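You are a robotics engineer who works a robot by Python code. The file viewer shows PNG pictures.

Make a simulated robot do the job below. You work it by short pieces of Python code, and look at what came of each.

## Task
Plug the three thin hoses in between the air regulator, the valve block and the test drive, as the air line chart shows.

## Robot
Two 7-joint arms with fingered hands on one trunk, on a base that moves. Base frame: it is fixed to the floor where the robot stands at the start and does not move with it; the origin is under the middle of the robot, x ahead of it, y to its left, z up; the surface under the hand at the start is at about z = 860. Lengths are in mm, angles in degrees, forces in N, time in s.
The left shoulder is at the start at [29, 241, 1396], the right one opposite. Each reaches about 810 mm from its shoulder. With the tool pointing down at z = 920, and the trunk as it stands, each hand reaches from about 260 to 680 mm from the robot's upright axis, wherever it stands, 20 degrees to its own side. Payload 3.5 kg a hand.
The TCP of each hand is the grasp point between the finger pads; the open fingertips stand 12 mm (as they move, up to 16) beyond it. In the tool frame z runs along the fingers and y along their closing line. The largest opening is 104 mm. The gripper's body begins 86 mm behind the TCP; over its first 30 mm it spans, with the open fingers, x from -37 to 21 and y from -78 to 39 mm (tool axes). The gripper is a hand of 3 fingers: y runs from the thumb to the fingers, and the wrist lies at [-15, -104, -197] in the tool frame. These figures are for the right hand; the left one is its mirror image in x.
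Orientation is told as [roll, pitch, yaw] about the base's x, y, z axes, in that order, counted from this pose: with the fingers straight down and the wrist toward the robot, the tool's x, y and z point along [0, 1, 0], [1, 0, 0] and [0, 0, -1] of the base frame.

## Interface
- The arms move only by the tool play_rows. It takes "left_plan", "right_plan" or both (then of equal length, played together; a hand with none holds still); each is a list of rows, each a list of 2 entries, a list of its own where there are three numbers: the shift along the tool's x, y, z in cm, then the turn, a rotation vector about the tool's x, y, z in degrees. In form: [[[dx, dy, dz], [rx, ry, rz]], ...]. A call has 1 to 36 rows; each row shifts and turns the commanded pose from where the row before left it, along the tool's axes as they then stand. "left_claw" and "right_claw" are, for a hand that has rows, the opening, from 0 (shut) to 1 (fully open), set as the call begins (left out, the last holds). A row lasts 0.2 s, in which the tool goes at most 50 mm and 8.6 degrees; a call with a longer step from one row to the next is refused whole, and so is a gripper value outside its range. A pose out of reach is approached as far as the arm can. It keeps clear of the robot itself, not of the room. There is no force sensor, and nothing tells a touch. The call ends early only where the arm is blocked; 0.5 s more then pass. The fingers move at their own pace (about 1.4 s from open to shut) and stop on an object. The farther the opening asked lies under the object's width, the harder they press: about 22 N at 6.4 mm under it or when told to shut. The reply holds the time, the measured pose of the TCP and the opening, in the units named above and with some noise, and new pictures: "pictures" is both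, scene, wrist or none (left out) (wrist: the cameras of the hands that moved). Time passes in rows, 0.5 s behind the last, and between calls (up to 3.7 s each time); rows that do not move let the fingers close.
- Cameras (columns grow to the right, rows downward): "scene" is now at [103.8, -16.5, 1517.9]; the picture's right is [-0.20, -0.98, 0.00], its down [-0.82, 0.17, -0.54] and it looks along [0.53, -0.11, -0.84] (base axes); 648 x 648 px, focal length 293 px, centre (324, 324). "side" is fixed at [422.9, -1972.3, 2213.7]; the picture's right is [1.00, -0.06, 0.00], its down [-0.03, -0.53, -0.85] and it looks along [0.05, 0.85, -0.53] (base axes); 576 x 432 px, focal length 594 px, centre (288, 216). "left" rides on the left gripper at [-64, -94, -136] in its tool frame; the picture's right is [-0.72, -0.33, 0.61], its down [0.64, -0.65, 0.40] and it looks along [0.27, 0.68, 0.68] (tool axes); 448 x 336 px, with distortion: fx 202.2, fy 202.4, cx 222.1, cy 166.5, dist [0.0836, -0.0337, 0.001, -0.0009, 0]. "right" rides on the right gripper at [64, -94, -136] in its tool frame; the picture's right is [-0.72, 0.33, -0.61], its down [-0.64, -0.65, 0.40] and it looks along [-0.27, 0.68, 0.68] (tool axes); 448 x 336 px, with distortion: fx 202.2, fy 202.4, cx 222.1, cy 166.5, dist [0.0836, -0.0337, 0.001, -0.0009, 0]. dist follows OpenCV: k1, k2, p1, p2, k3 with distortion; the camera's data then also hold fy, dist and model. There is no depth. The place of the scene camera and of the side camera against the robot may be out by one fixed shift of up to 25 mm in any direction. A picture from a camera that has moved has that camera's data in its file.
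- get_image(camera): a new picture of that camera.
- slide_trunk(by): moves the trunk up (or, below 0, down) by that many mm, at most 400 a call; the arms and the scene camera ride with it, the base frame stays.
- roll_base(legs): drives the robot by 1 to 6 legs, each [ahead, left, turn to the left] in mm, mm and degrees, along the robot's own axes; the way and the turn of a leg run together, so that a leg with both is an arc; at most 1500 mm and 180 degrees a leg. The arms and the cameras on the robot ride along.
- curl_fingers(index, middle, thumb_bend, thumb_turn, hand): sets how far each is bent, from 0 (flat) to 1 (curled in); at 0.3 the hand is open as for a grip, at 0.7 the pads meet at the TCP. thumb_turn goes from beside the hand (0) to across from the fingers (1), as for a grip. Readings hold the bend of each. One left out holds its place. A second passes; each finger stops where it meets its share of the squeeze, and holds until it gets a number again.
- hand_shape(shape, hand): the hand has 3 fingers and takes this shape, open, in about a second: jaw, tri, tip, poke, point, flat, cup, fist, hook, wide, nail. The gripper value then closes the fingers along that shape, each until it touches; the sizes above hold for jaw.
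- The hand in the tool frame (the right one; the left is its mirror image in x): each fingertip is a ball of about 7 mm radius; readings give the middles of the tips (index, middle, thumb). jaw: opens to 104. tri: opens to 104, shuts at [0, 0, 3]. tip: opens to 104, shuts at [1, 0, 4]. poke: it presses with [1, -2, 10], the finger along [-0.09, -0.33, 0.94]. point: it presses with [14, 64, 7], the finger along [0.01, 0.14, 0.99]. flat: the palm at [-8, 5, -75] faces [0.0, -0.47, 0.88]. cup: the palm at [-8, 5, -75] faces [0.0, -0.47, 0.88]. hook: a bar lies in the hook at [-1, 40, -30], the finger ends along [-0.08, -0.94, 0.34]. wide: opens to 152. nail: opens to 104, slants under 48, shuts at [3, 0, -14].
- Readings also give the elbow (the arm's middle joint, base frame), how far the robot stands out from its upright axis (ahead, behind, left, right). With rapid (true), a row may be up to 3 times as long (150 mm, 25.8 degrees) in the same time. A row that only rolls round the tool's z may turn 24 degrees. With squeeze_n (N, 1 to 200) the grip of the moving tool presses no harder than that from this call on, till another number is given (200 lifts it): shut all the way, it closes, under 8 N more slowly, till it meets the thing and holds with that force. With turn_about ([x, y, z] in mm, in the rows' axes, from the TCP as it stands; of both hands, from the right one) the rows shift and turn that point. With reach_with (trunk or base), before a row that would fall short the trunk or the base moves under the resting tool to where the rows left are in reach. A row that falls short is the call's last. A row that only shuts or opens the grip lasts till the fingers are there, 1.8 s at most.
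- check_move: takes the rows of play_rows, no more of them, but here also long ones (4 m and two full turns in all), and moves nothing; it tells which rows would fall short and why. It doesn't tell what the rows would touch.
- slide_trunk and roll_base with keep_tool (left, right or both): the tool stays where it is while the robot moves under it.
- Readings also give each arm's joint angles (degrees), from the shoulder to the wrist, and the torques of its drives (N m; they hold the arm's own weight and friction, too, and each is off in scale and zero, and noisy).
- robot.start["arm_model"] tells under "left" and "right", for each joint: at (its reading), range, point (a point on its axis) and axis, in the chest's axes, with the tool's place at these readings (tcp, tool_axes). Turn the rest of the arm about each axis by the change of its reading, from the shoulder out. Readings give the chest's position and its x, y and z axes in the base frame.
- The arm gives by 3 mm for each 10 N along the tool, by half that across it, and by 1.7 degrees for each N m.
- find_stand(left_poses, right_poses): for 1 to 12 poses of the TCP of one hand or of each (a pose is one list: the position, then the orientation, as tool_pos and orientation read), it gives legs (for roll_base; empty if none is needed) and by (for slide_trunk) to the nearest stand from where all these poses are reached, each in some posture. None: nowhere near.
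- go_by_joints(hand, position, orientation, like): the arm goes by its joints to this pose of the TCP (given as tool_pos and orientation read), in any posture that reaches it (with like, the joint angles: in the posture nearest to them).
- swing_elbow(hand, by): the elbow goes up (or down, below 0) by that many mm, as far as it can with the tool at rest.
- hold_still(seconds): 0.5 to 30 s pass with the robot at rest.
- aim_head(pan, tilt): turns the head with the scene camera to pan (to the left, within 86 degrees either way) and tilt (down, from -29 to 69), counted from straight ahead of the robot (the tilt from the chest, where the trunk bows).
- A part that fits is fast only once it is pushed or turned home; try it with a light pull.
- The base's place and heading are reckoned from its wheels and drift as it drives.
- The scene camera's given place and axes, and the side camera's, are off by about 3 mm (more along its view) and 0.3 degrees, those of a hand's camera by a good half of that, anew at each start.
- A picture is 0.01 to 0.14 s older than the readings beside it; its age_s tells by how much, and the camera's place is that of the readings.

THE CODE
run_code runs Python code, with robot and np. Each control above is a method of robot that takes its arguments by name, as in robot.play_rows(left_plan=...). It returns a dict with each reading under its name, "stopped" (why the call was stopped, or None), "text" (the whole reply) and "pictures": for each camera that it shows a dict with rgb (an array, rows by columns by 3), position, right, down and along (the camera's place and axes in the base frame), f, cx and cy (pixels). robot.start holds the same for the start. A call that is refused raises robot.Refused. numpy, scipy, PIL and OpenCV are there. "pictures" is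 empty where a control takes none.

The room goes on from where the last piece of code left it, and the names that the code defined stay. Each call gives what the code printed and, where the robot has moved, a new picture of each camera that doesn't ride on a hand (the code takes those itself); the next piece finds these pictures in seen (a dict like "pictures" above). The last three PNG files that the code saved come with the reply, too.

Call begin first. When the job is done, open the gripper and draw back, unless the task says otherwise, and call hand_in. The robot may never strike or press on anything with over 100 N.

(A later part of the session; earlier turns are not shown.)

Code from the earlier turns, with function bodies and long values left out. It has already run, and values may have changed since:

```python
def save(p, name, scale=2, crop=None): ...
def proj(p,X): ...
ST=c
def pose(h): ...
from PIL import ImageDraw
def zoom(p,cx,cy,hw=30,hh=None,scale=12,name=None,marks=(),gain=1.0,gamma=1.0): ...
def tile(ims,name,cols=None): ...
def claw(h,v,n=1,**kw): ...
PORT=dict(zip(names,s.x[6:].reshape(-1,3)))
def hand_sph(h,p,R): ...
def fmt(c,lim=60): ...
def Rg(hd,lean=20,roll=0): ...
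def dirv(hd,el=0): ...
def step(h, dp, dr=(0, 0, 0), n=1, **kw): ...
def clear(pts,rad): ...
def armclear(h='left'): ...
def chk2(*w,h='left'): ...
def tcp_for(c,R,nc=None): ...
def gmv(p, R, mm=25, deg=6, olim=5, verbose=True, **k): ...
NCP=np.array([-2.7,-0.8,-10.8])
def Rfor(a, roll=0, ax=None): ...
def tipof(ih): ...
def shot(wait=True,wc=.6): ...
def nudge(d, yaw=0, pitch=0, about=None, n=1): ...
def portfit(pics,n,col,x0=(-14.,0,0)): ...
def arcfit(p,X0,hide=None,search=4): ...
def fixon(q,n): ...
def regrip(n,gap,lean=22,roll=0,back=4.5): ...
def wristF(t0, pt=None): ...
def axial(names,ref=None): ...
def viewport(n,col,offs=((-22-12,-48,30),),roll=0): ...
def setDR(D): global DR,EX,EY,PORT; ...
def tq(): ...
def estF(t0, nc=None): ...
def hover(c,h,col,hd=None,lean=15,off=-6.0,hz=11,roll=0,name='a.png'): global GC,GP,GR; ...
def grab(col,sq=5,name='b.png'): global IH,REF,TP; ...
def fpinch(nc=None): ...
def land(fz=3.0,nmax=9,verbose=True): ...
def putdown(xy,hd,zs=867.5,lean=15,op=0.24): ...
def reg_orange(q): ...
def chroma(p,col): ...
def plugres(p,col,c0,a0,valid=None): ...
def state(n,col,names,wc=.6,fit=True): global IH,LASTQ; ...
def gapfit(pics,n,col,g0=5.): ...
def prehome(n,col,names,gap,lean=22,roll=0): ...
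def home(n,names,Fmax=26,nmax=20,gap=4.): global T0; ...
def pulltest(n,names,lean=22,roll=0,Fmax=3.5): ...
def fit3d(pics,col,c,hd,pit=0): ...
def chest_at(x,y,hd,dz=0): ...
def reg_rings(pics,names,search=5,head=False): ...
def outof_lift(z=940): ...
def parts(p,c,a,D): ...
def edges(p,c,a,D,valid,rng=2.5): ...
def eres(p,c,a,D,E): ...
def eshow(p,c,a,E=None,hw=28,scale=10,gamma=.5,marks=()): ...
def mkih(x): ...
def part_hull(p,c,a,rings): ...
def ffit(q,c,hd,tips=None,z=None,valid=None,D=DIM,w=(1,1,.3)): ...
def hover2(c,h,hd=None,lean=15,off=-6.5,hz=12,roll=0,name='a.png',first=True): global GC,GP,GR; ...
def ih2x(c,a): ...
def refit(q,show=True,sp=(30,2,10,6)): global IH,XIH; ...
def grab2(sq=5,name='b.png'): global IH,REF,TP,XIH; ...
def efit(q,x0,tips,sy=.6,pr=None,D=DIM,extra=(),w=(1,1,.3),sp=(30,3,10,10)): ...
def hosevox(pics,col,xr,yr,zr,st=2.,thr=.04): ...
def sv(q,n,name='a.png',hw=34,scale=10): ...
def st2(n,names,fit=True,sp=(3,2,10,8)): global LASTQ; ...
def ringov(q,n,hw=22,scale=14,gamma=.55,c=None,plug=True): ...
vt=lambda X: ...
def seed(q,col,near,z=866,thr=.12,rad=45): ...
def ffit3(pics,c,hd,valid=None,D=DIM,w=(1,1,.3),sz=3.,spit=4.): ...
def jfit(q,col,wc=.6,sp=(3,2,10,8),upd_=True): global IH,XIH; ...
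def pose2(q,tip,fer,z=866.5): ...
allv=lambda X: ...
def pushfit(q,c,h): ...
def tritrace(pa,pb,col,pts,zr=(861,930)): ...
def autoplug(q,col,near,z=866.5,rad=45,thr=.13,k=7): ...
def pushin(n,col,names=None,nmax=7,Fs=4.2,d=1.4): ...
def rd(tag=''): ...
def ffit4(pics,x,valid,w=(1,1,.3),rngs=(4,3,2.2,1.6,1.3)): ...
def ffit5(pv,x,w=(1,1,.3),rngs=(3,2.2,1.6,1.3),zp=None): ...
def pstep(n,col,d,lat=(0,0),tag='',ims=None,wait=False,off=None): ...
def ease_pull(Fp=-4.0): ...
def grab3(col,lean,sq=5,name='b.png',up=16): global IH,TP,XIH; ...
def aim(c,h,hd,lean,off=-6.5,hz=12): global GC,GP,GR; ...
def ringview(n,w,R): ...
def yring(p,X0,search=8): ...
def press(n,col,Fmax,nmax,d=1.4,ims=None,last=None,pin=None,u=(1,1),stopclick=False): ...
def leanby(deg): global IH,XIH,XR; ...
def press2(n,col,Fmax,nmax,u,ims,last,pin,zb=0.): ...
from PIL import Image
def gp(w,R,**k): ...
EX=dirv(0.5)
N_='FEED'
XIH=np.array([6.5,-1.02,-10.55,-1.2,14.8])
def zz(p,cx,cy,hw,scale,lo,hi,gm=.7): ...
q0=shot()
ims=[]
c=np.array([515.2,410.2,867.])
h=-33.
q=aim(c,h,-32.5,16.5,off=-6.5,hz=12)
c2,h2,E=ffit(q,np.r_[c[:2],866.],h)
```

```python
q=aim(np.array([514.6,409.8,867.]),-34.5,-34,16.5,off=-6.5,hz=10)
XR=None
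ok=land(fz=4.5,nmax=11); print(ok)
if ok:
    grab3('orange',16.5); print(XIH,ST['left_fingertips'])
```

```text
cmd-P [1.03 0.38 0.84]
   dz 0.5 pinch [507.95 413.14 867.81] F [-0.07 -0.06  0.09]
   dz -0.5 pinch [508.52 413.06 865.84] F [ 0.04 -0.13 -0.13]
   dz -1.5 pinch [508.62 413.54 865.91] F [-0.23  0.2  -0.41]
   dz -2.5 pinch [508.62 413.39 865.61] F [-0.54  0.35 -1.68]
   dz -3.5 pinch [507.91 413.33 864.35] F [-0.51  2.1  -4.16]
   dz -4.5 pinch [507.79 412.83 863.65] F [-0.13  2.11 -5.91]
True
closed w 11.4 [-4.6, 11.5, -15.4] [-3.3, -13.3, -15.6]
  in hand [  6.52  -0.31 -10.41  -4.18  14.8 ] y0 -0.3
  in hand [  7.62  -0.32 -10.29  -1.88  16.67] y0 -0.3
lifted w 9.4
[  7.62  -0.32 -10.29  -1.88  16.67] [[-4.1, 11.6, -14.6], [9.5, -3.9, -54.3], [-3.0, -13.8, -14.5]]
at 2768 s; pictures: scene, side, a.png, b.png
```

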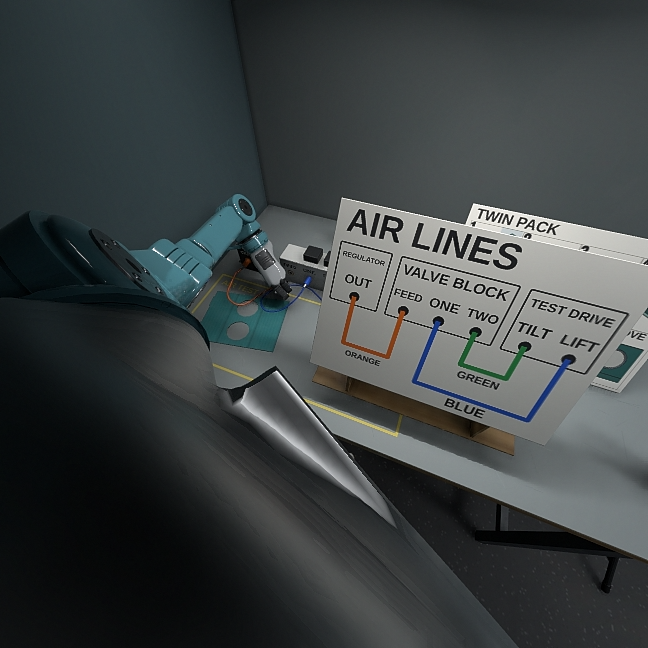

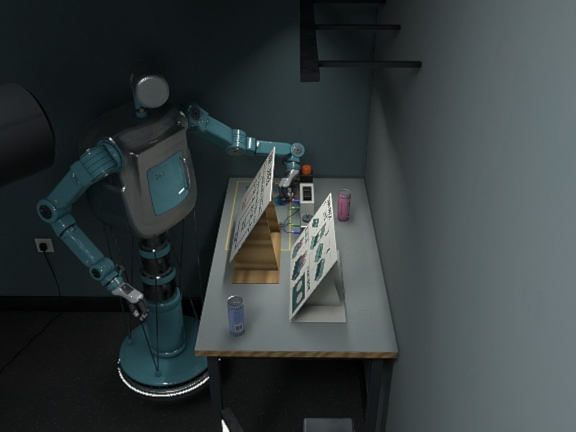

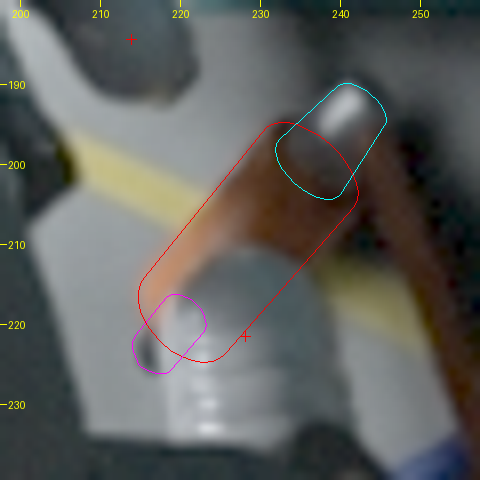

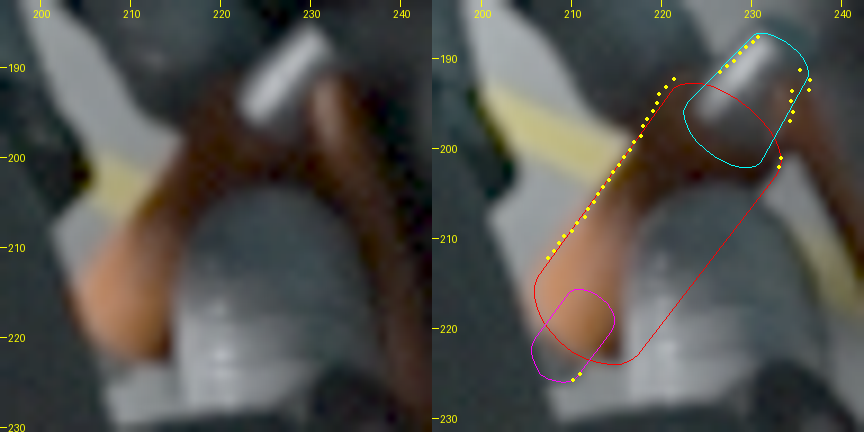

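```python
PORT['FEED']=PORT['FEED']+np.array([1.2,1.6,-0.3]); OFF=np.array([0,0.2,0.4])
XIH=np.array([7.0,-.8,-11.,-1.,16.]); IH=(*mkih(XIH),XIH); XR=XIH.copy()
gp((510,412,897),Rg(-18,16,-5),mm=6,verbose=False)
R=Rfor(IH[1],-10); p=tcp_for(PORT[N_]+OFF-8*EX+[0,0,1],R,tipof(IH))
gmv(p-8*EX,R,mm=5,verbose=False); gmv(p,R,mm=3)
T0=tq()
q=shot(); TP=q['tips']; print(TP); im=jfit(q,'orange',wc=.3,upd_=False)
e,yp,q=st2(N_,None,fit=False)
tile([ringov(q,N_,hw=24,scale=12,gamma=.45),im],'a.png'); save(q,'b.png',2)
```

```text
at [527.7, 410.6, 890.3] [15.8, 9.7, -90.5] q [-0.1, 39.7, 25.7, 78.3, 64.9, -81.3, -98.6] elb [210.6, 458.9, 1104.2] arm {} hand path {'valve': 22} t 2772.3
[[-4.1, 11.6, -14.6], [9.5, -3.9, -54.3], [-3.0, -13.8, -14.5]]
  in hand [  6.47  -0.4  -10.72  -3.18  17.34] y0 -0.3
tip [-8.72 -0.01  0.62] yaw/pitch [-0.01  0.01] cmd-P [0.72 0.26 0.79] fix None w 9.3 F -0.0 thumb [-3.0, -13.8, -14.5]
at 2773 s; pictures: scene, side, a.png, b.png
```

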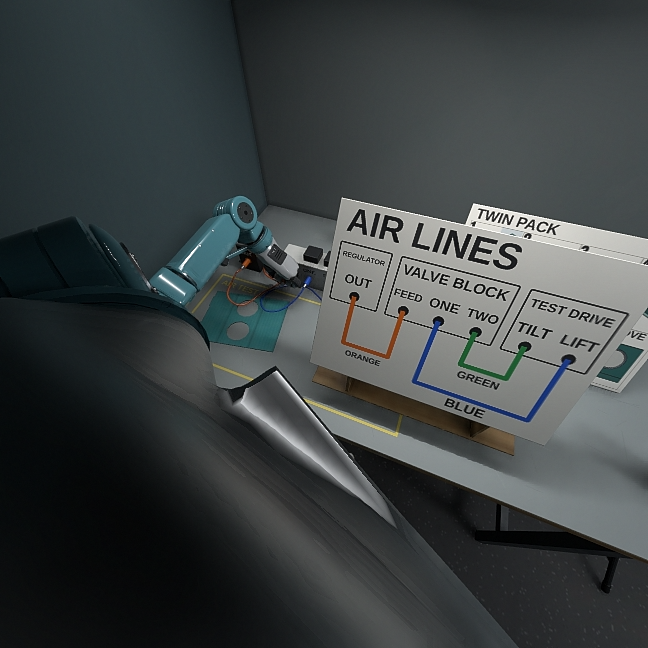

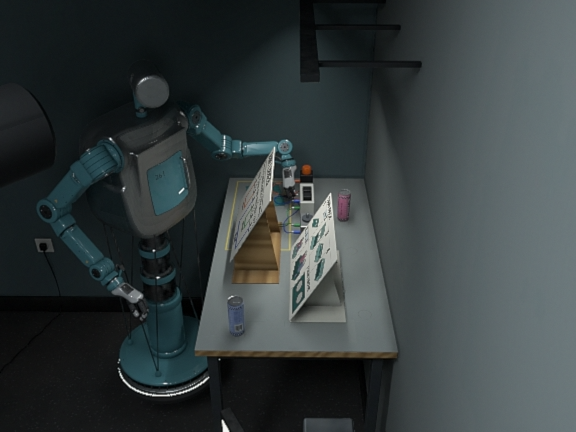

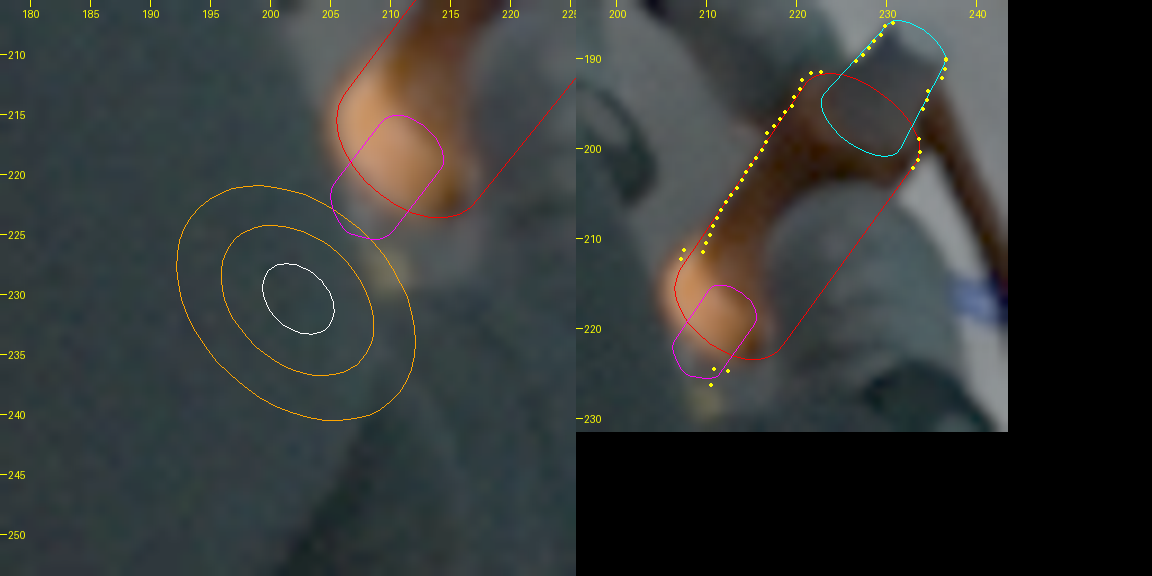

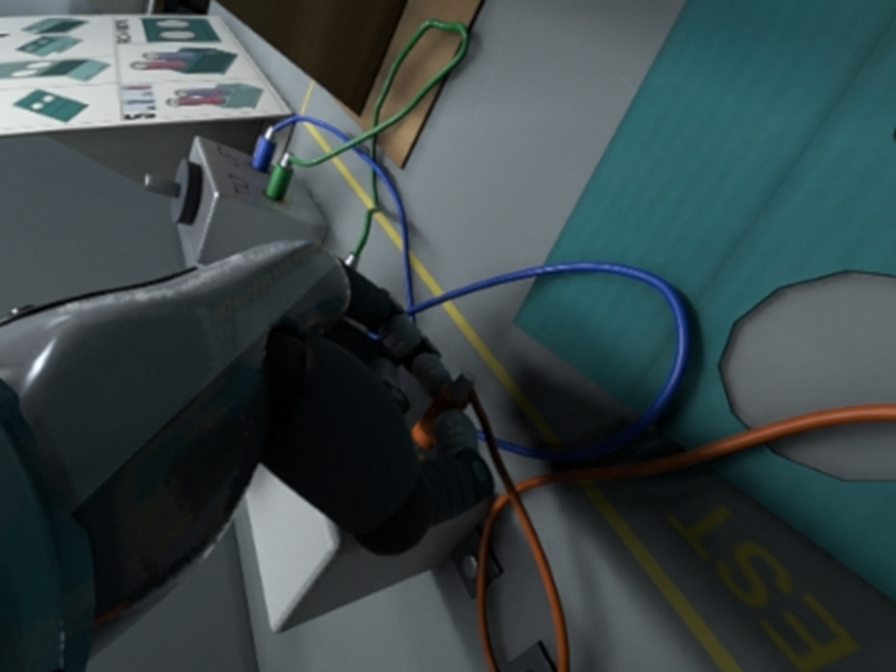

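```python
XIH=np.array([6.6,-.55,-10.8,-2.4,16.8]); IH=(*mkih(XIH),XIH); XR=XIH.copy()
e,yp,q=st2(N_,None,fit=False)
nudge([4,np.clip(OFF[1]-e[1],-1,1),np.clip(OFF[2]-e[2],-1,1)],yaw=-yp[0],pitch=-yp[1],n=2); e,yp,q=st2(N_,None,fit=False)
nudge([-1.5-e[0],np.clip(.6*(OFF[1]-e[1]),-.6,.6),np.clip(.6*(OFF[2]-e[2]),-.6,.6)]); e,yp,q=st2(N_,None,fit=False)
def look2(n=3):
    Qs=[shot(wait=False) for i in range(n)]; avg=dict(Qs[-1]); avg['rgb']=np.mean([x['rgb'].astype(float) for x in Qs],0)
    im=zz(avg,211,220,14,18,10,130); dd=ImageDraw.Draw(im); m=np.mean([proj(x,PORT[N_]) for x in Qs],0); X_,Y_=(m[0]-197+.5)*18,(m[1]-206+.5)*18; dd.ellipse([X_-4,Y_-4,X_+4,Y_+4],fill='cyan')
    P_,R_=Qs[-1]['tool']; t=proj(Qs[-1],P_+R_@tipof(IH)); X_,Y_=(t[0]-197+.5)*18,(t[1]-206+.5)*18; dd.ellipse([X_-4,Y_-4,X_+4,Y_+4],fill='magenta'); print('hole',m.round(1),'tip',np.round(t,1))
    return [im,ringov(Qs[-1],N_,hw=14,scale=18,gamma=.45,c=(211,220))]
tile(look2(),'a.png')
```

```text
tip [-9.08  0.45  0.1 ] yaw/pitch [ 1.45 -0.57] cmd-P [0.72 0.3  0.79] fix None w 9.3 F -0.0 thumb [-3.0, -13.8, -14.5]
tip [-4.26  0.27  0.41] yaw/pitch [ 0.16 -0.  ] cmd-P [-0.1   0.26  0.77] fix None w 9.3 F -0.0 thumb [-3.0, -13.8, -14.5]
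tip [-2.41  0.4   0.33] yaw/pitch [0.18 0.01] cmd-P [0.82 0.1  0.85] fix None w 9.3 F 0.0 thumb [-3.0, -13.8, -14.5]
hole [206.3 225.8] tip [207.5 224.5]
at 2776 s; pictures: scene, side, a.png
```

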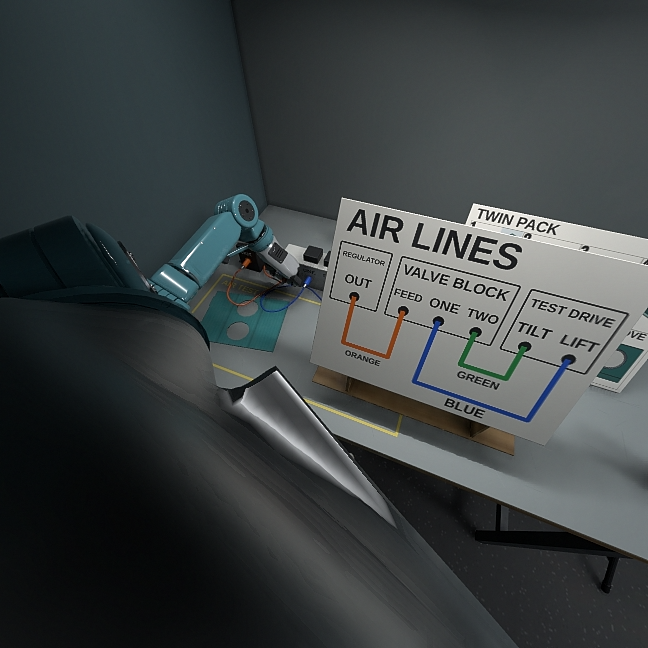

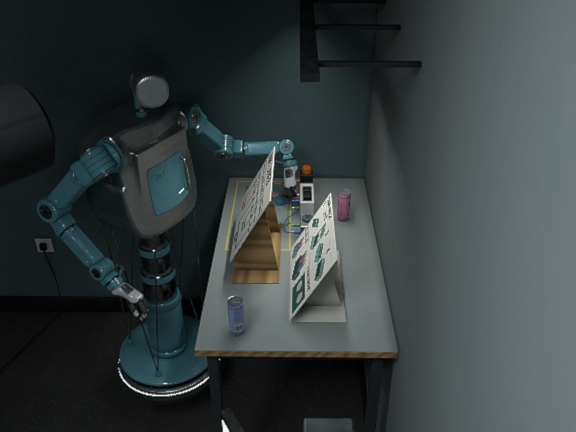

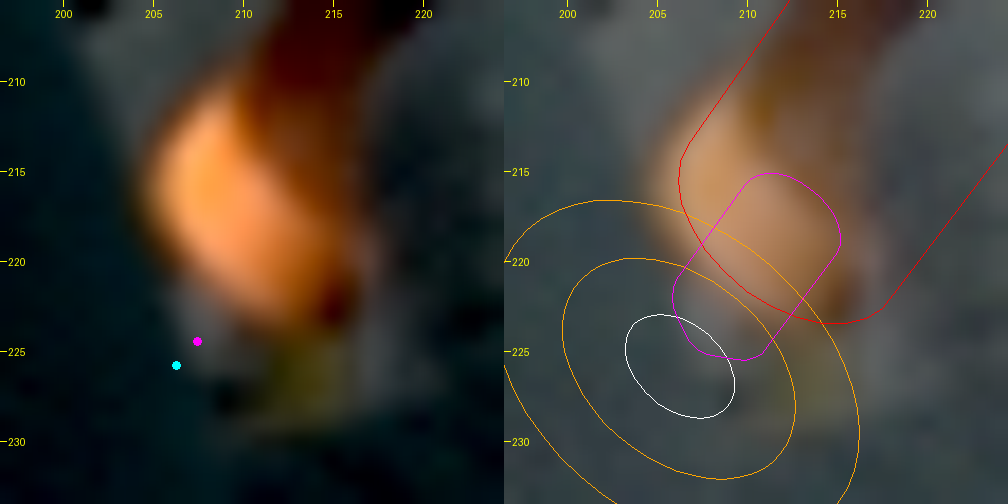

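```python
T0=tq(); I_=[]
for i in range(6):
    F,F3,e,pin,a=pstep(N_,'orange',1.3,lat=(0,-.5) if i==0 else (0,0))
    if i>=1: I_.append(look2(2)[0])
    if F>2.0: break
tile(I_,'a.png',3)
```

```text
F 0.0 [0.  0.  0.4] tip [-0.4  0.4 -0.4] pinch [-28.5   0.3  -0.4] dir [ 0.3 -0.1] ih [  6.6  -0.4 -10.7  -2.5  16.9] w 9.3
 F 0.5 [ 0.6  0.1 -0.5] tip [ 0.6  0.  -0.2] pinch [-27.3   0.5  -0.5] dir [-1.1  0.6] ih [  6.4  -0.4 -10.7  -1.2  16. ] w 9.3
hole [207.7 223. ] tip [207.  223.6]
 F 2.0 [ 2.2  0.1 -0.8] tip [ 0.2 -2.5  1. ] pinch [-27.3  -0.9   0.3] dir [-3.3  1.5] ih [  6.1  -0.4 -10.8   0.8  14.8] w 9.3
hole [208.9 223.8] tip [206.4 222.4]
 F 2.6 [ 2.8 -0.  -0.1] tip [ 1.  -2.2 -0.7] pinch [-25.4   0.   -1.7] dir [-4.8  2.1] ih [  5.   -0.1 -10.2   2.3  13.9] w 9.3
hole [208.4 221.9] tip [206.7 220.9]
at 2778 s; pictures: scene, side, a.png
```

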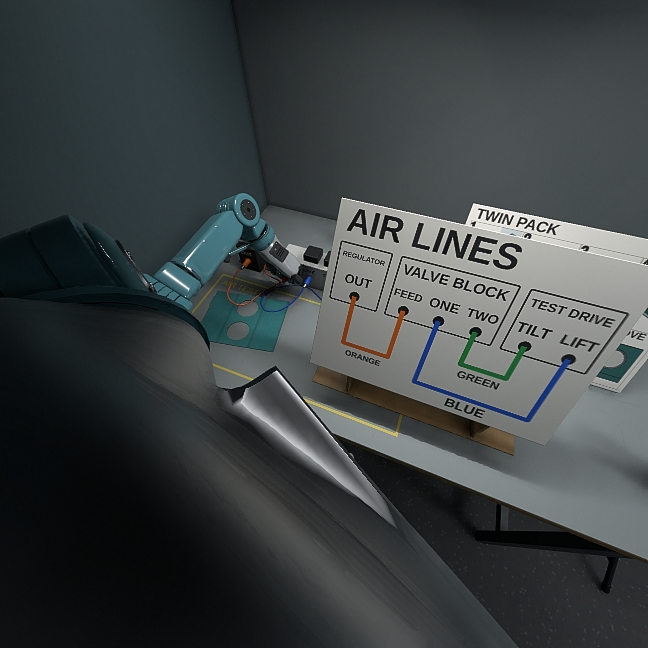

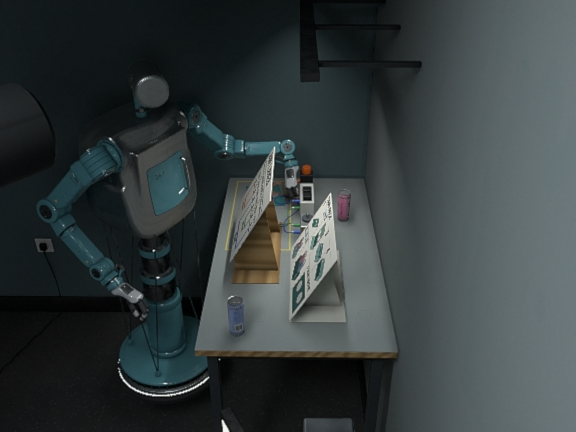

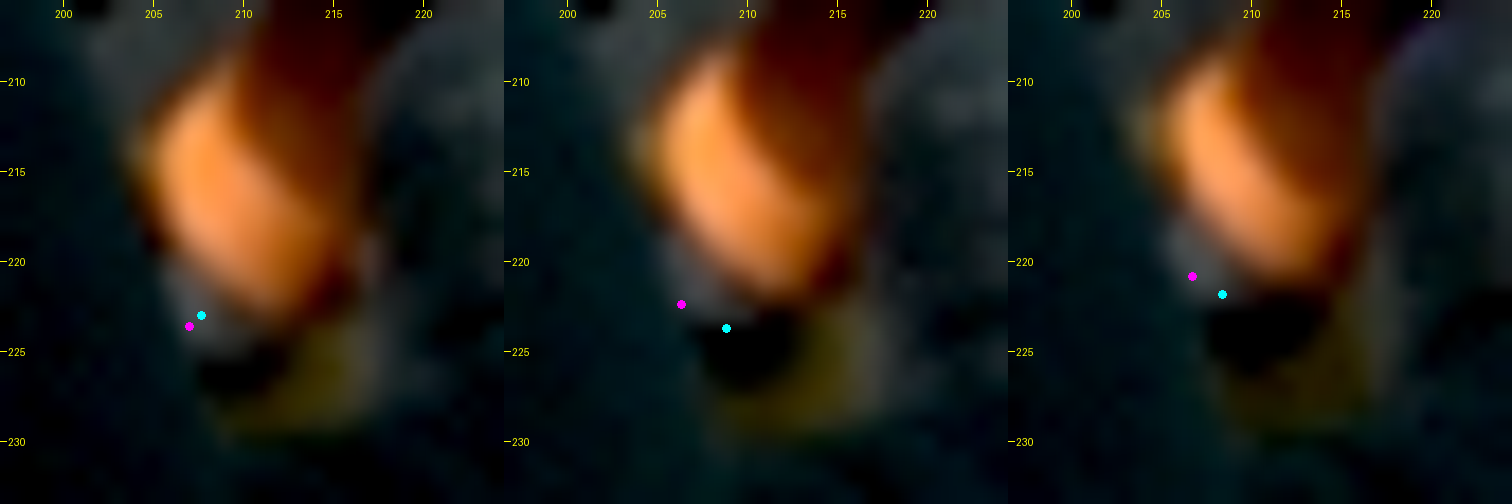

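```python
nudge([-2.5,0,0]); nudge([-2.5,0,0]); q=shot(); TP=q['tips']; print(TP,ST['left_gripper_width'])
im=jfit(q,'orange',wc=.3); e,yp,q=st2(N_,None,fit=False)
tile(look2(3)+[im],'a.png')
```

```text
[[-3.0, 10.9, -13.6], [7.4, -4.5, -54.2], [-1.8, -13.4, -14.3]] 8.4
  in hand [  5.54  -0.48 -10.91   1.83  14.15] y0 -0.4
tip [-2.62 -2.03  0.82] yaw/pitch [-4.26  1.87] cmd-P [0.04 0.34 0.84] fix None w 8.4 F -0.1 thumb [-1.8, -13.4, -14.3]
hole [206.5 225.4] tip [206.2 221.6]
at 2781 s; pictures: scene, side, a.png
```

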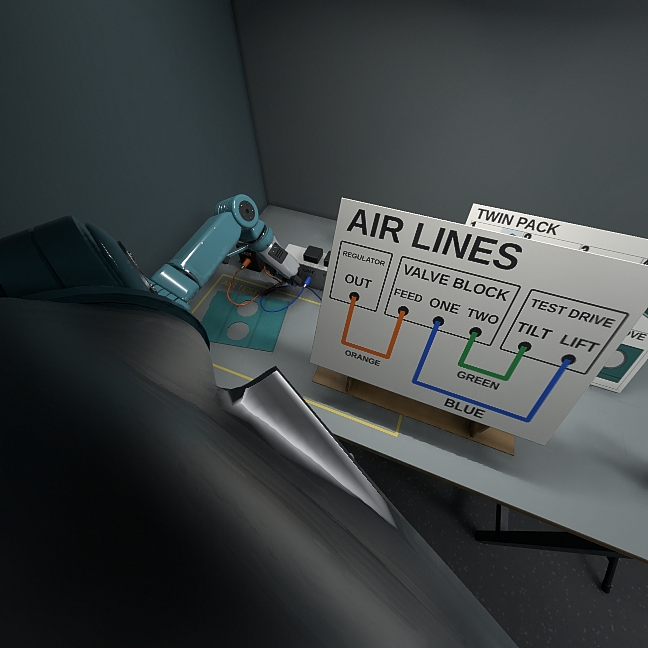

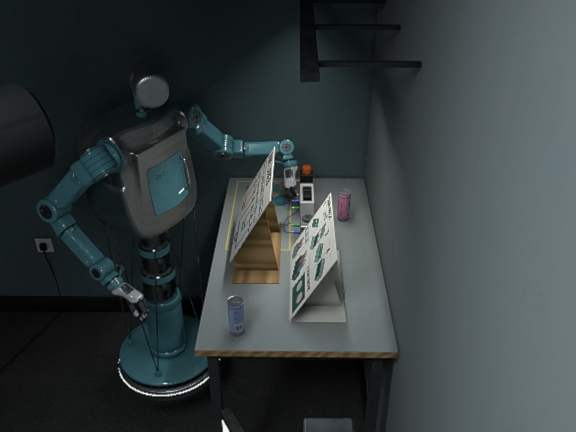

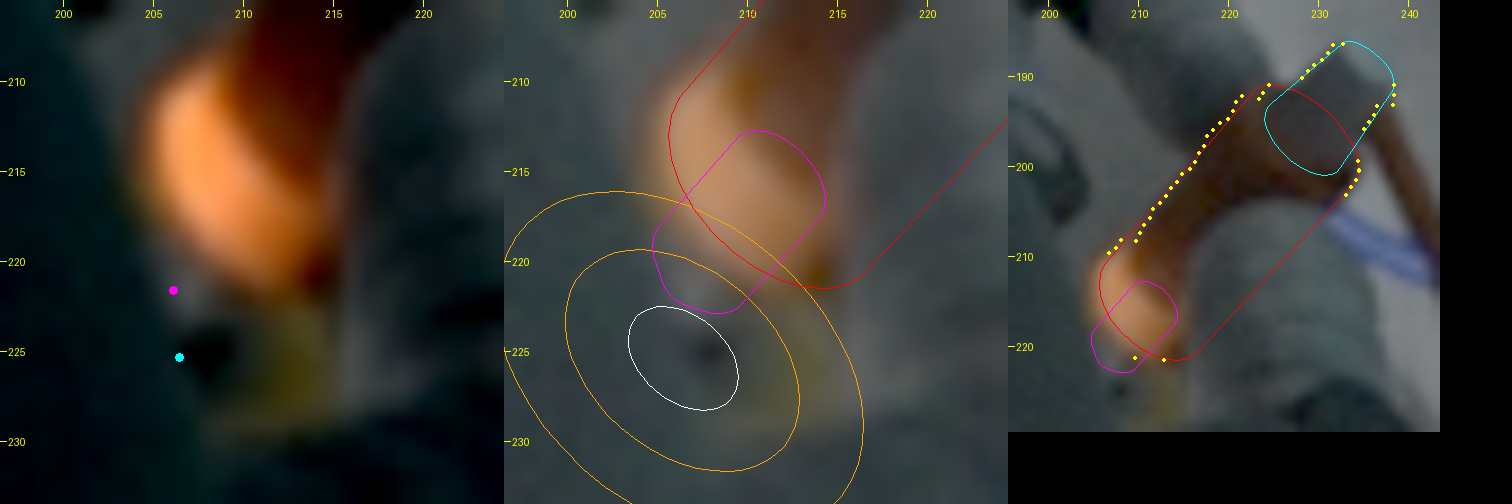

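```python
PORT['FEED']=PORT['FEED']+np.array([0.2,0.6,-0.9]); OFF=np.array([0,0.,0.]); XR=XIH.copy()
nudge([-1.5,0,0]); e,yp,q=st2(N_,None,fit=False)
nudge([0,-e[1],-e[2]],yaw=-yp[0],pitch=-yp[1],n=2); q=shot(); TP=q['tips']; jfit(q,'orange',wc=.3); e,yp,q=st2(N_,None,fit=False)
nudge([-2.2-e[0],-.6*e[1],-.6*e[2]]); e,yp,q=st2(N_,None,fit=False); I_=look2(3)
nudge([1.2,-.4*e[1],-.4*e[2]]); e,yp,q=st2(N_,None,fit=False); I_+=look2(3)
tile(I_,'a.png',2)
```

```text
tip [-4.63 -2.41  1.5 ] yaw/pitch [-4.28  1.87] cmd-P [0.35 0.12 1.06] fix None w 8.4 F -0.1 thumb [-1.8, -13.4, -14.3]
  in hand [  5.87  -0.67 -10.45   2.52  13.72] y0 -0.6
tip [-4.27 -0.72  0.56] yaw/pitch [-1.02  0.53] cmd-P [0.37 0.63 0.31] fix None w 8.3 F -0.1 thumb [-2.0, -13.7, -15.5]
tip [-2.07 -0.07 -0.82] yaw/pitch [-1.    0.49] cmd-P [0.25 0.42 1.34] fix None w 8.3 F -0.1 thumb [-2.0, -13.7, -15.5]
hole [204.2 223.4] tip [206.1 221.8]
tip [-1.56 -0.13  0.25] yaw/pitch [-0.98  0.48] cmd-P [0.94 0.52 0.6 ] fix None w 8.3 F -0.1 thumb [-2.0, -13.7, -15.5]
hole [205.5 223. ] tip [206.1 221.8]
at 2785 s; pictures: scene, side, a.png
```

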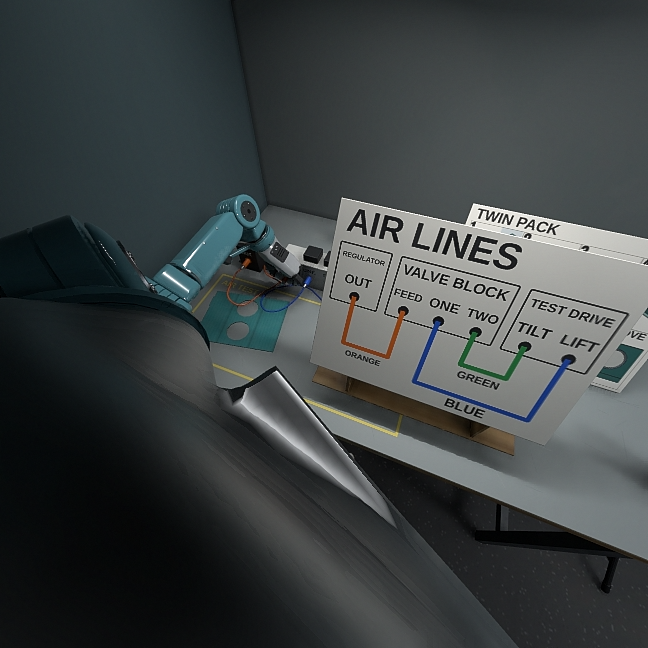

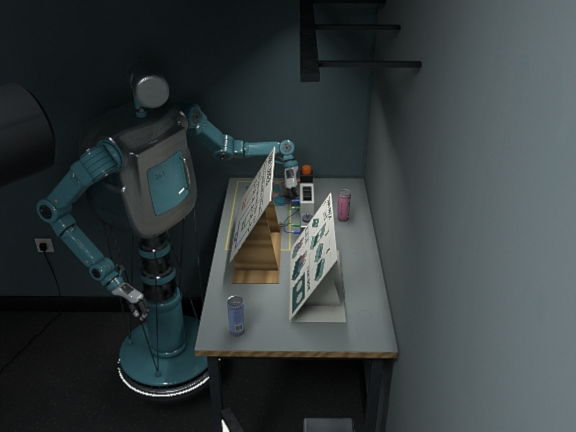

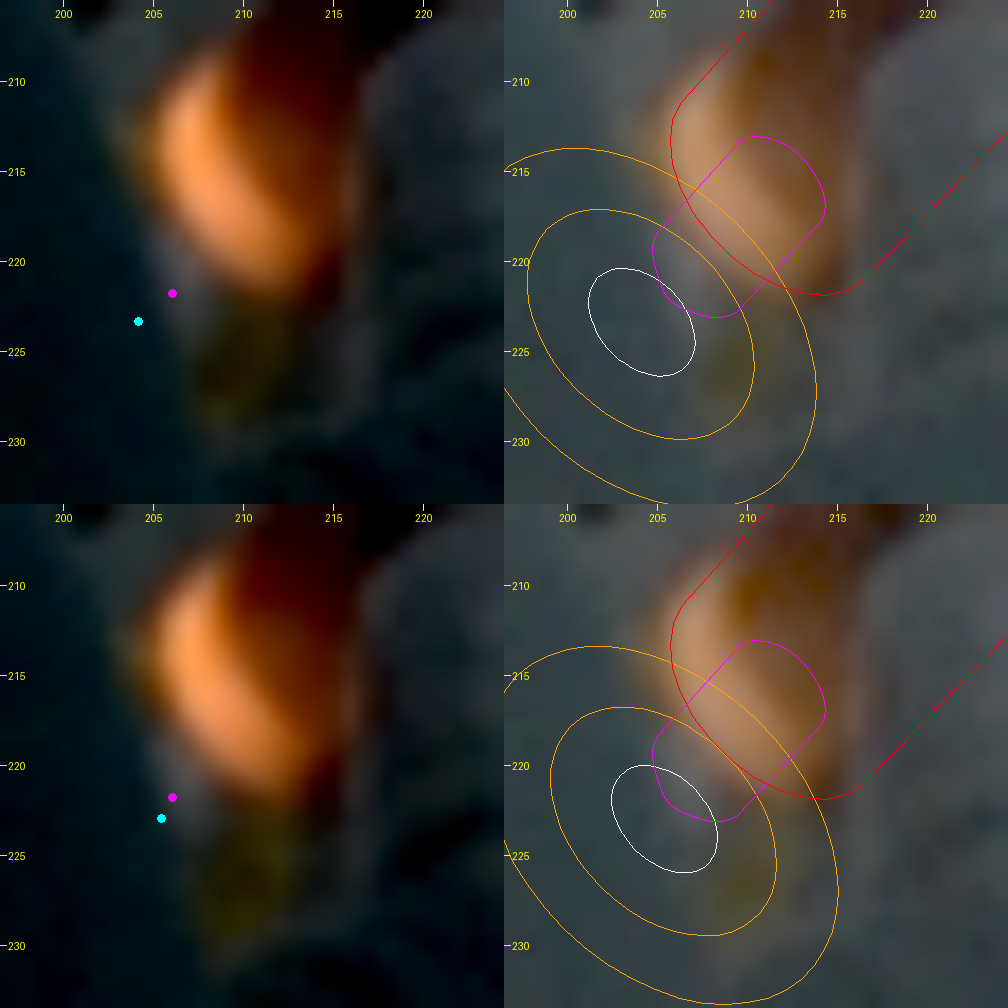

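```python
T0=tq(); I_=[]
for i in range(6):
    F,F3,e,pin,a=pstep(N_,'orange',1.2,lat=(0,.2) if i==0 else (0,0))
    I_.append(look2(2)[0])
    if F>1.7: break
tile(I_,'a.png',3)
```

```text
F 0.8 [0.7 0.4 1. ] tip [-0.5 -0.9 -0.4] pinch [-27.8  -0.3  -0.6] dir [-1.2  0.5] ih [  5.8  -0.6 -10.3   2.8  13.6] w 8.3
hole [206.2 222.4] tip [206.1 221.6]
 F 2.0 [1.8 0.2 0.7] tip [-1.1 -0.1 -0. ] pinch [-26.4   0.5  -0.3] dir [-1.3  0.6] ih [  3.8  -0.8 -10.1   2.8  13.5] w 8.4
hole [207.2 221.1] tip [207.6 220.6]
at 2787 s; pictures: scene, side, a.png
```

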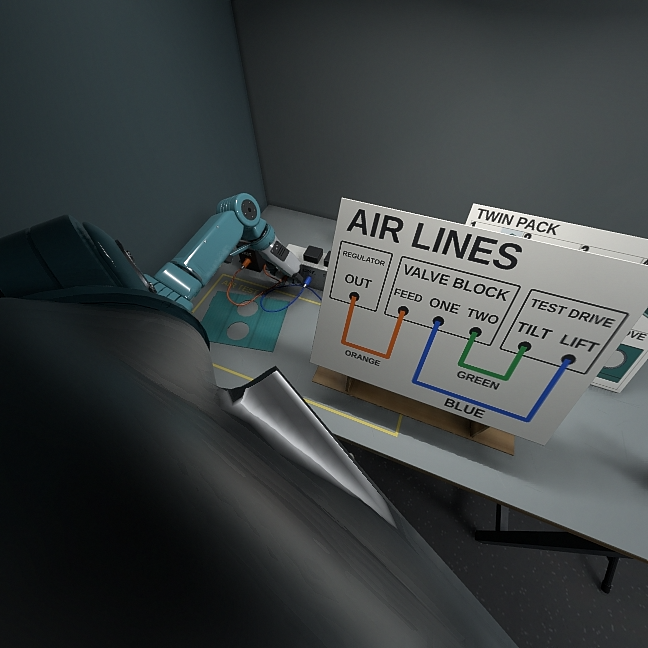

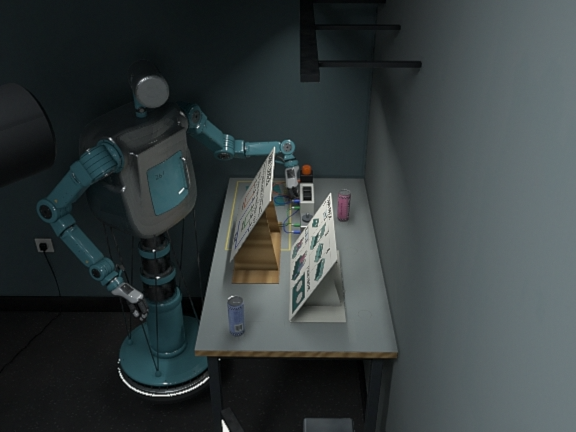

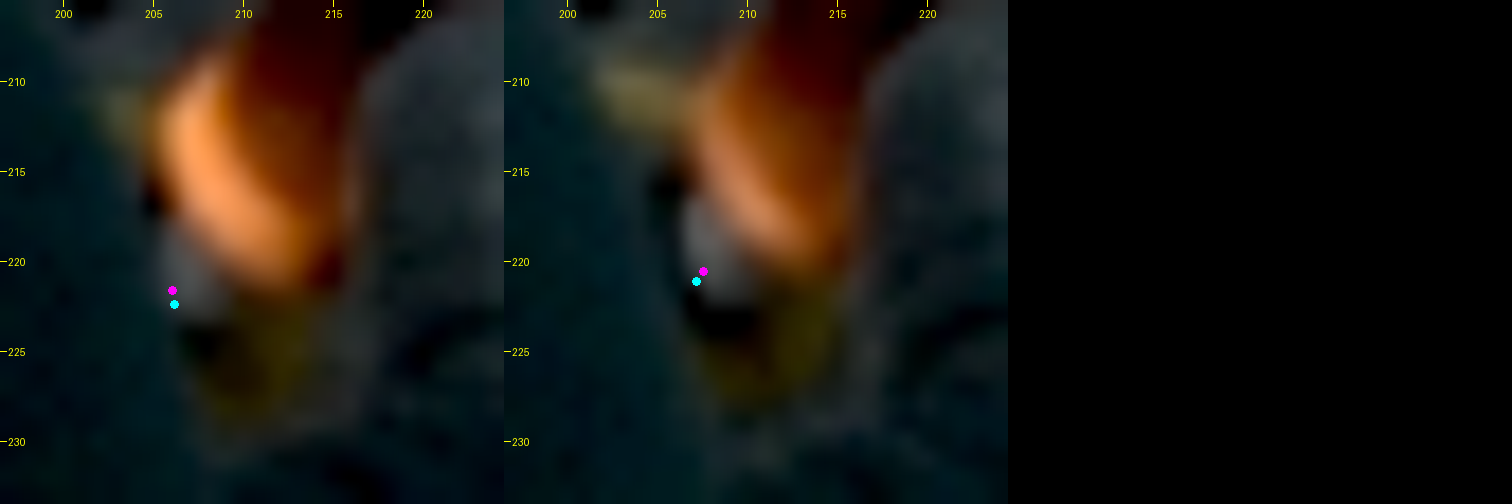

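```python
leanby(5); ims=[]
F,F3,e,pin,a=pstep(N_,'orange',0.3,ims=ims); I_=[look2(2)[0]]
claw('left',0.0,squeeze_n=13)
F,F3,e,pin,a=pstep(N_,'orange',0.3,ims=ims); I_.append(look2(2)[0])
L,a,pin=press(N_,'orange',6.5,4,ims=ims,last=a,pin=pin,u=(.45,.9)); I_.append(look2(2)[0])
tile(ims,'a.png',3); tile(I_,'b.png',3)
```

```text
F 0.6 [ 0.8 -0.2 -1.1] tip [-0.7 -1.2 -0.5] pinch [-26.3   1.   -1.3] dir [-4.8  1.7] ih [ 4.2 -0.7 -9.9  6.3 16.4] w 8.3
hole [208.5 220.8] tip [208.2 219.3]
 F 1.4 [1.4 0.  0.1] tip [-1.6 -1.  -0.9] pinch [-26.7   1.   -1.6] dir [-4.5  1.5] ih [  3.7  -0.5 -10.2   6.1  16.5] w 8.5
hole [207.8 220.8] tip [208.4 218.9]
 F 4.3 [4.2 0.4 0.6] tip [-0.1 -1.3 -1.2] pinch [-25.1  -0.4  -1.5] dir [-2.1  0.5] ih [  3.6  -0.6 -10.4   3.7  17.9] w 8.5
 F 3.1 [3.1 0.3 0.5] tip [ 1.  -2.5  1.4] pinch [-23.7  -0.7   0.8] dir [-4.1  1.3] ih [  3.2  -0.2 -10.1   5.7  16.8] w 7.8
 F 4.6 [4.6 0.  0.2] tip [ 2.3 -2.2  0.5] pinch [-21.9  -0.2  -0.2] dir [-4.9  1.6] ih [  2.8  -0.3 -10.2   6.3  16.3] w 7.8
 F 5.5 [ 5.7 -0.6  0.4] tip [ 1.6 -3.3 -0.1] pinch [-22.4  -2.3  -0.4] dir [-2.5  0.6] ih [  2.6  -0.4 -10.4   4.1  17.8] w 7.7
hole [212.9 220.3] tip [209.5 218.9]
at 2791 s; pictures: scene, side, a.png, b.png
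```

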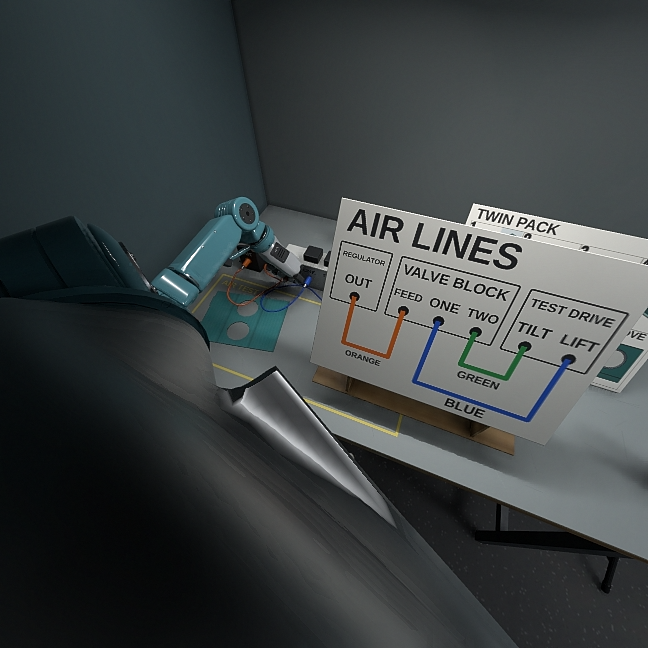

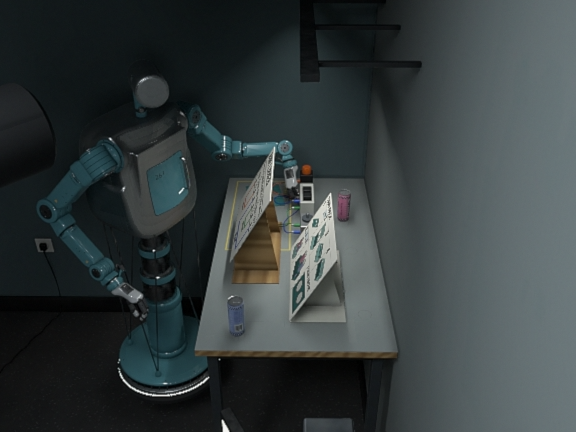

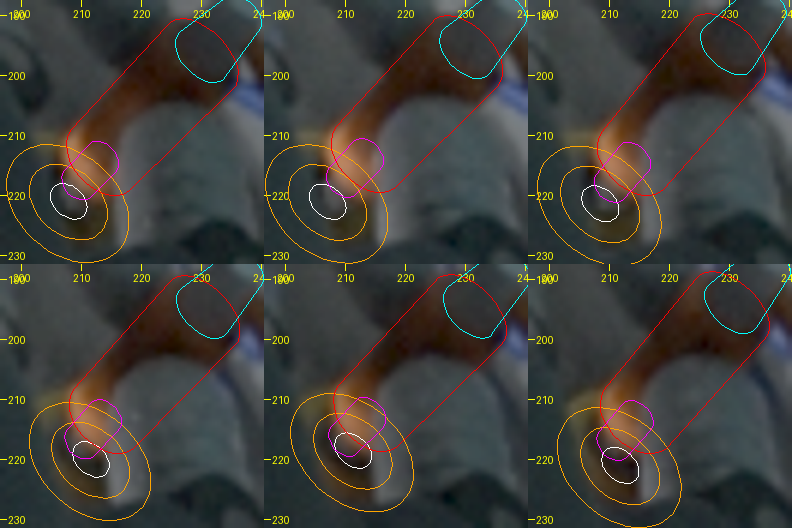

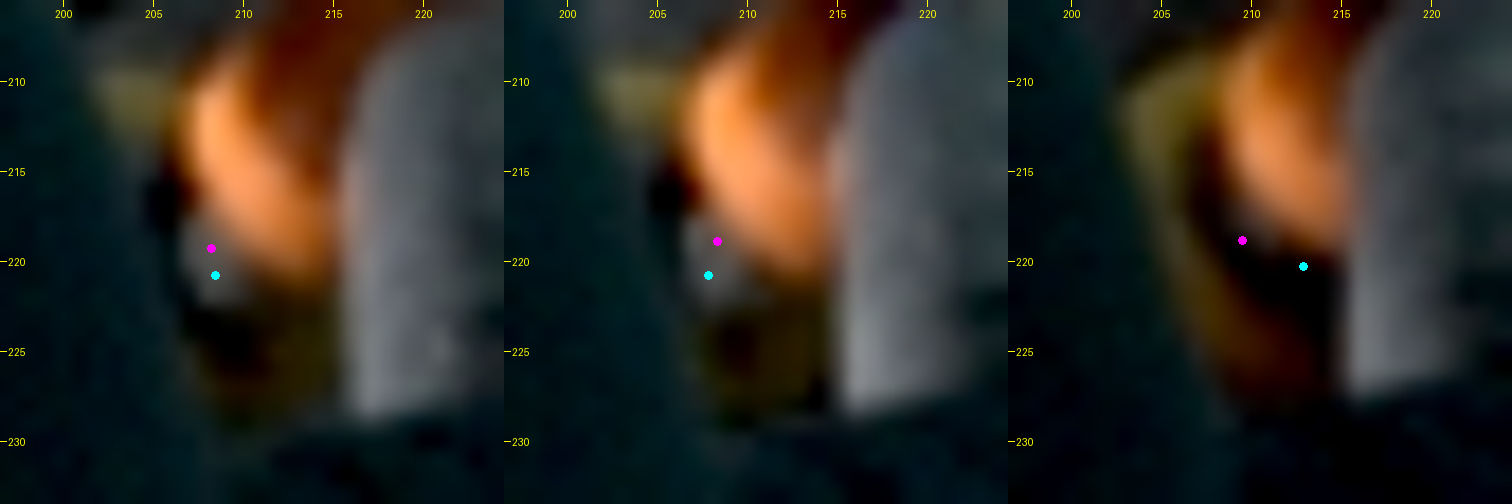

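```python
p,R=pose('left'); print(fmt(clear(*hand_sph('left',p+8*EX,R)),40))
claw('left',0.0,squeeze_n=22); ims=[]
F,F3,e,pin,a=pstep(N_,'orange',0.5,ims=ims)
ck=press2(N_,'orange',11,5,(.45,.9),ims,a,pin); print(ck)
tile(ims,'a.png',3); tile(look2(2),'b.png')
```

```text
{'valve': -1, 'table': 40}
 F 3.7 [3.7 0.1 0.9] tip [ 2.6 -3.   1. ] pinch [-21.1  -2.4   0.7] dir [-1.5  0.7] ih [  2.2  -0.5 -10.1   3.1  18.3] w 6.9
 F 5.9 [ 6.3 -0.1 -0.5] tip [ 2.7 -3.7  0.3] pinch [-20.8  -2.8  -0. ] dir [-2.4  0.9] ih [ 2.  -0.1 -9.6  4.  17.9] w 6.9
 F 7.8 [ 8.1 -0.  -0. ] tip [ 3.7 -4.2  0.1] pinch [-19.9  -3.4  -0.1] dir [-2.   0.6] ih [ 2.1  0.5 -9.2  3.6 18.1] w 6.9
 F 9.3 [9.5 0.2 0.6] tip [ 4.5 -3.2  0.4] pinch [-19.2  -2.8   0.2] dir [-0.9  0.3] ih [ 2.2  0.1 -9.3  2.6 18.6] w 7.0
 F 11.7 [11.7  1.   1.3] tip [ 4.7 -3.7  0.8] pinch [-19.3  -3.7   1. ] dir [ 0.1 -0.3] ih [ 2.5  0.2 -9.2  1.6 19.3] w 7.0
None
hole [217.5 218.5] tip [211.1 219.6]
at 2794 s; pictures: scene, side, a.png, b.png
```

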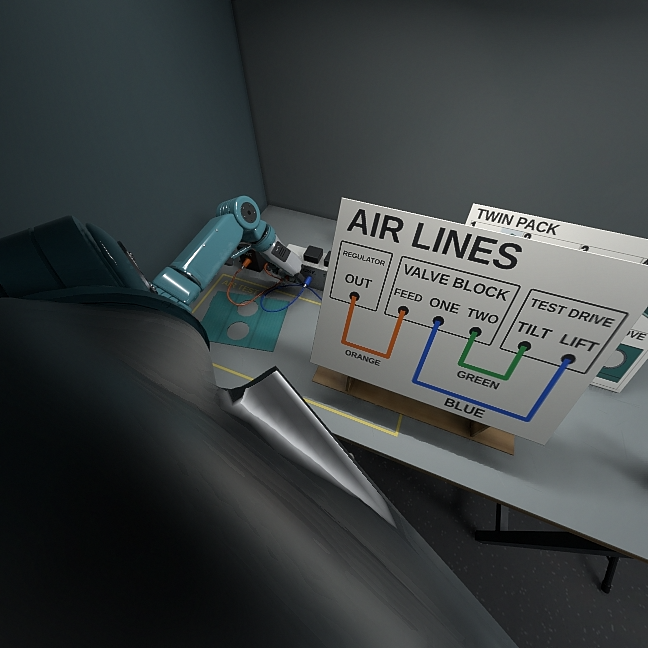

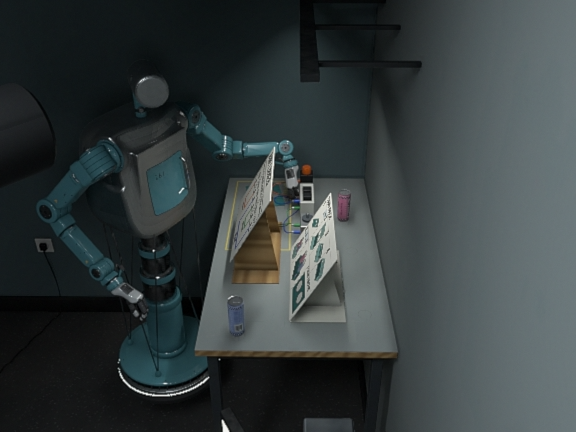

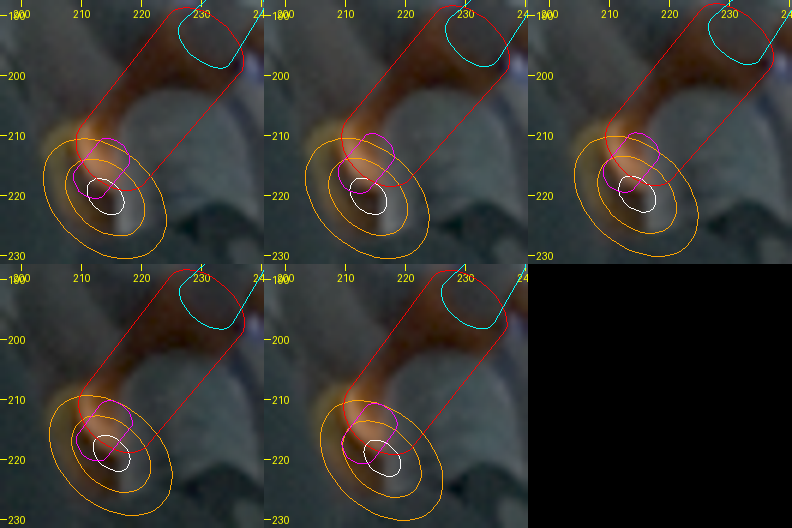

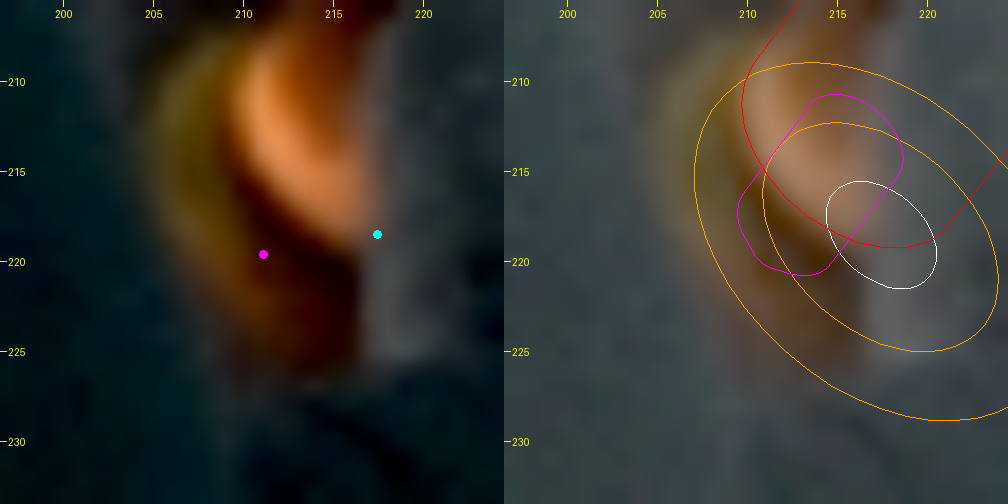

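```python
ims=[]; a=np.array([0.1,-0.3]); pin=np.array([-19.3,-1.,1.])
L=[11.7]; click=None
for i in range(9):
    u=np.array([.45,.9]); nn=np.array([u[1],-u[0]]); lat=np.clip(.5*22*np.radians(a@nn)*nn,-.6,.6)
    F,F3,e,pin,a=pstep(N_,'orange',1.4,tuple(lat),ims=ims); L.append(F)
    if click is None and F<L[-2]-1.0: click=i; print('   click')
    if F>20 or XIH[2]>-8.0 or XIH[0]<0.5 or abs(a@nn)>9 or (click is not None and i>=click+2 and F>15.5): break
tile(ims,'a.png',3); tile(look2(2),'b.png')
```

```text
F 13.4 [13.4  1.3  1.6] tip [ 5.5 -3.   0.2] pinch [-18.   -3.7   0.6] dir [ 1.7 -1.1] ih [ 2.1  0.3 -9.1 -0.1 20.3] w 6.8
 F 14.3 [13.8  2.5  2.9] tip [ 6.2 -2.4  0.4] pinch [-17.1  -3.1   0.9] dir [ 1.8 -1.2] ih [ 1.8  0.  -9.3 -0.2 20.4] w 7.3
 F 13.5 [13.1  3.3  2.3] tip [ 5.9 -2.7  1.5] pinch [-16.5  -2.7   1.6] dir [-0.1 -0.3] ih [ 0.9 -0.2 -9.6  1.5 19.3] w 7.3
 F 15.6 [15.6  3.2  0.1] tip [ 7.7 -1.9  1.2] pinch [-15.   -2.    1.4] dir [ 0.2 -0.5] ih [ 1.2 -0.1 -9.7  1.2 19.6] w 7.3
 F 18.0 [17.6  3.9  1.5] tip [ 6.9 -2.6  1.9] pinch [-14.5  -2.3   1.9] dir [-0.8 -0.1] ih [ -0.1  -0.3 -10.    1.9  19.1] w 7.3
hole [220.1 213.7] tip [212. 218.]
at 2796 s; pictures: scene, side, a.png, b.png
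```

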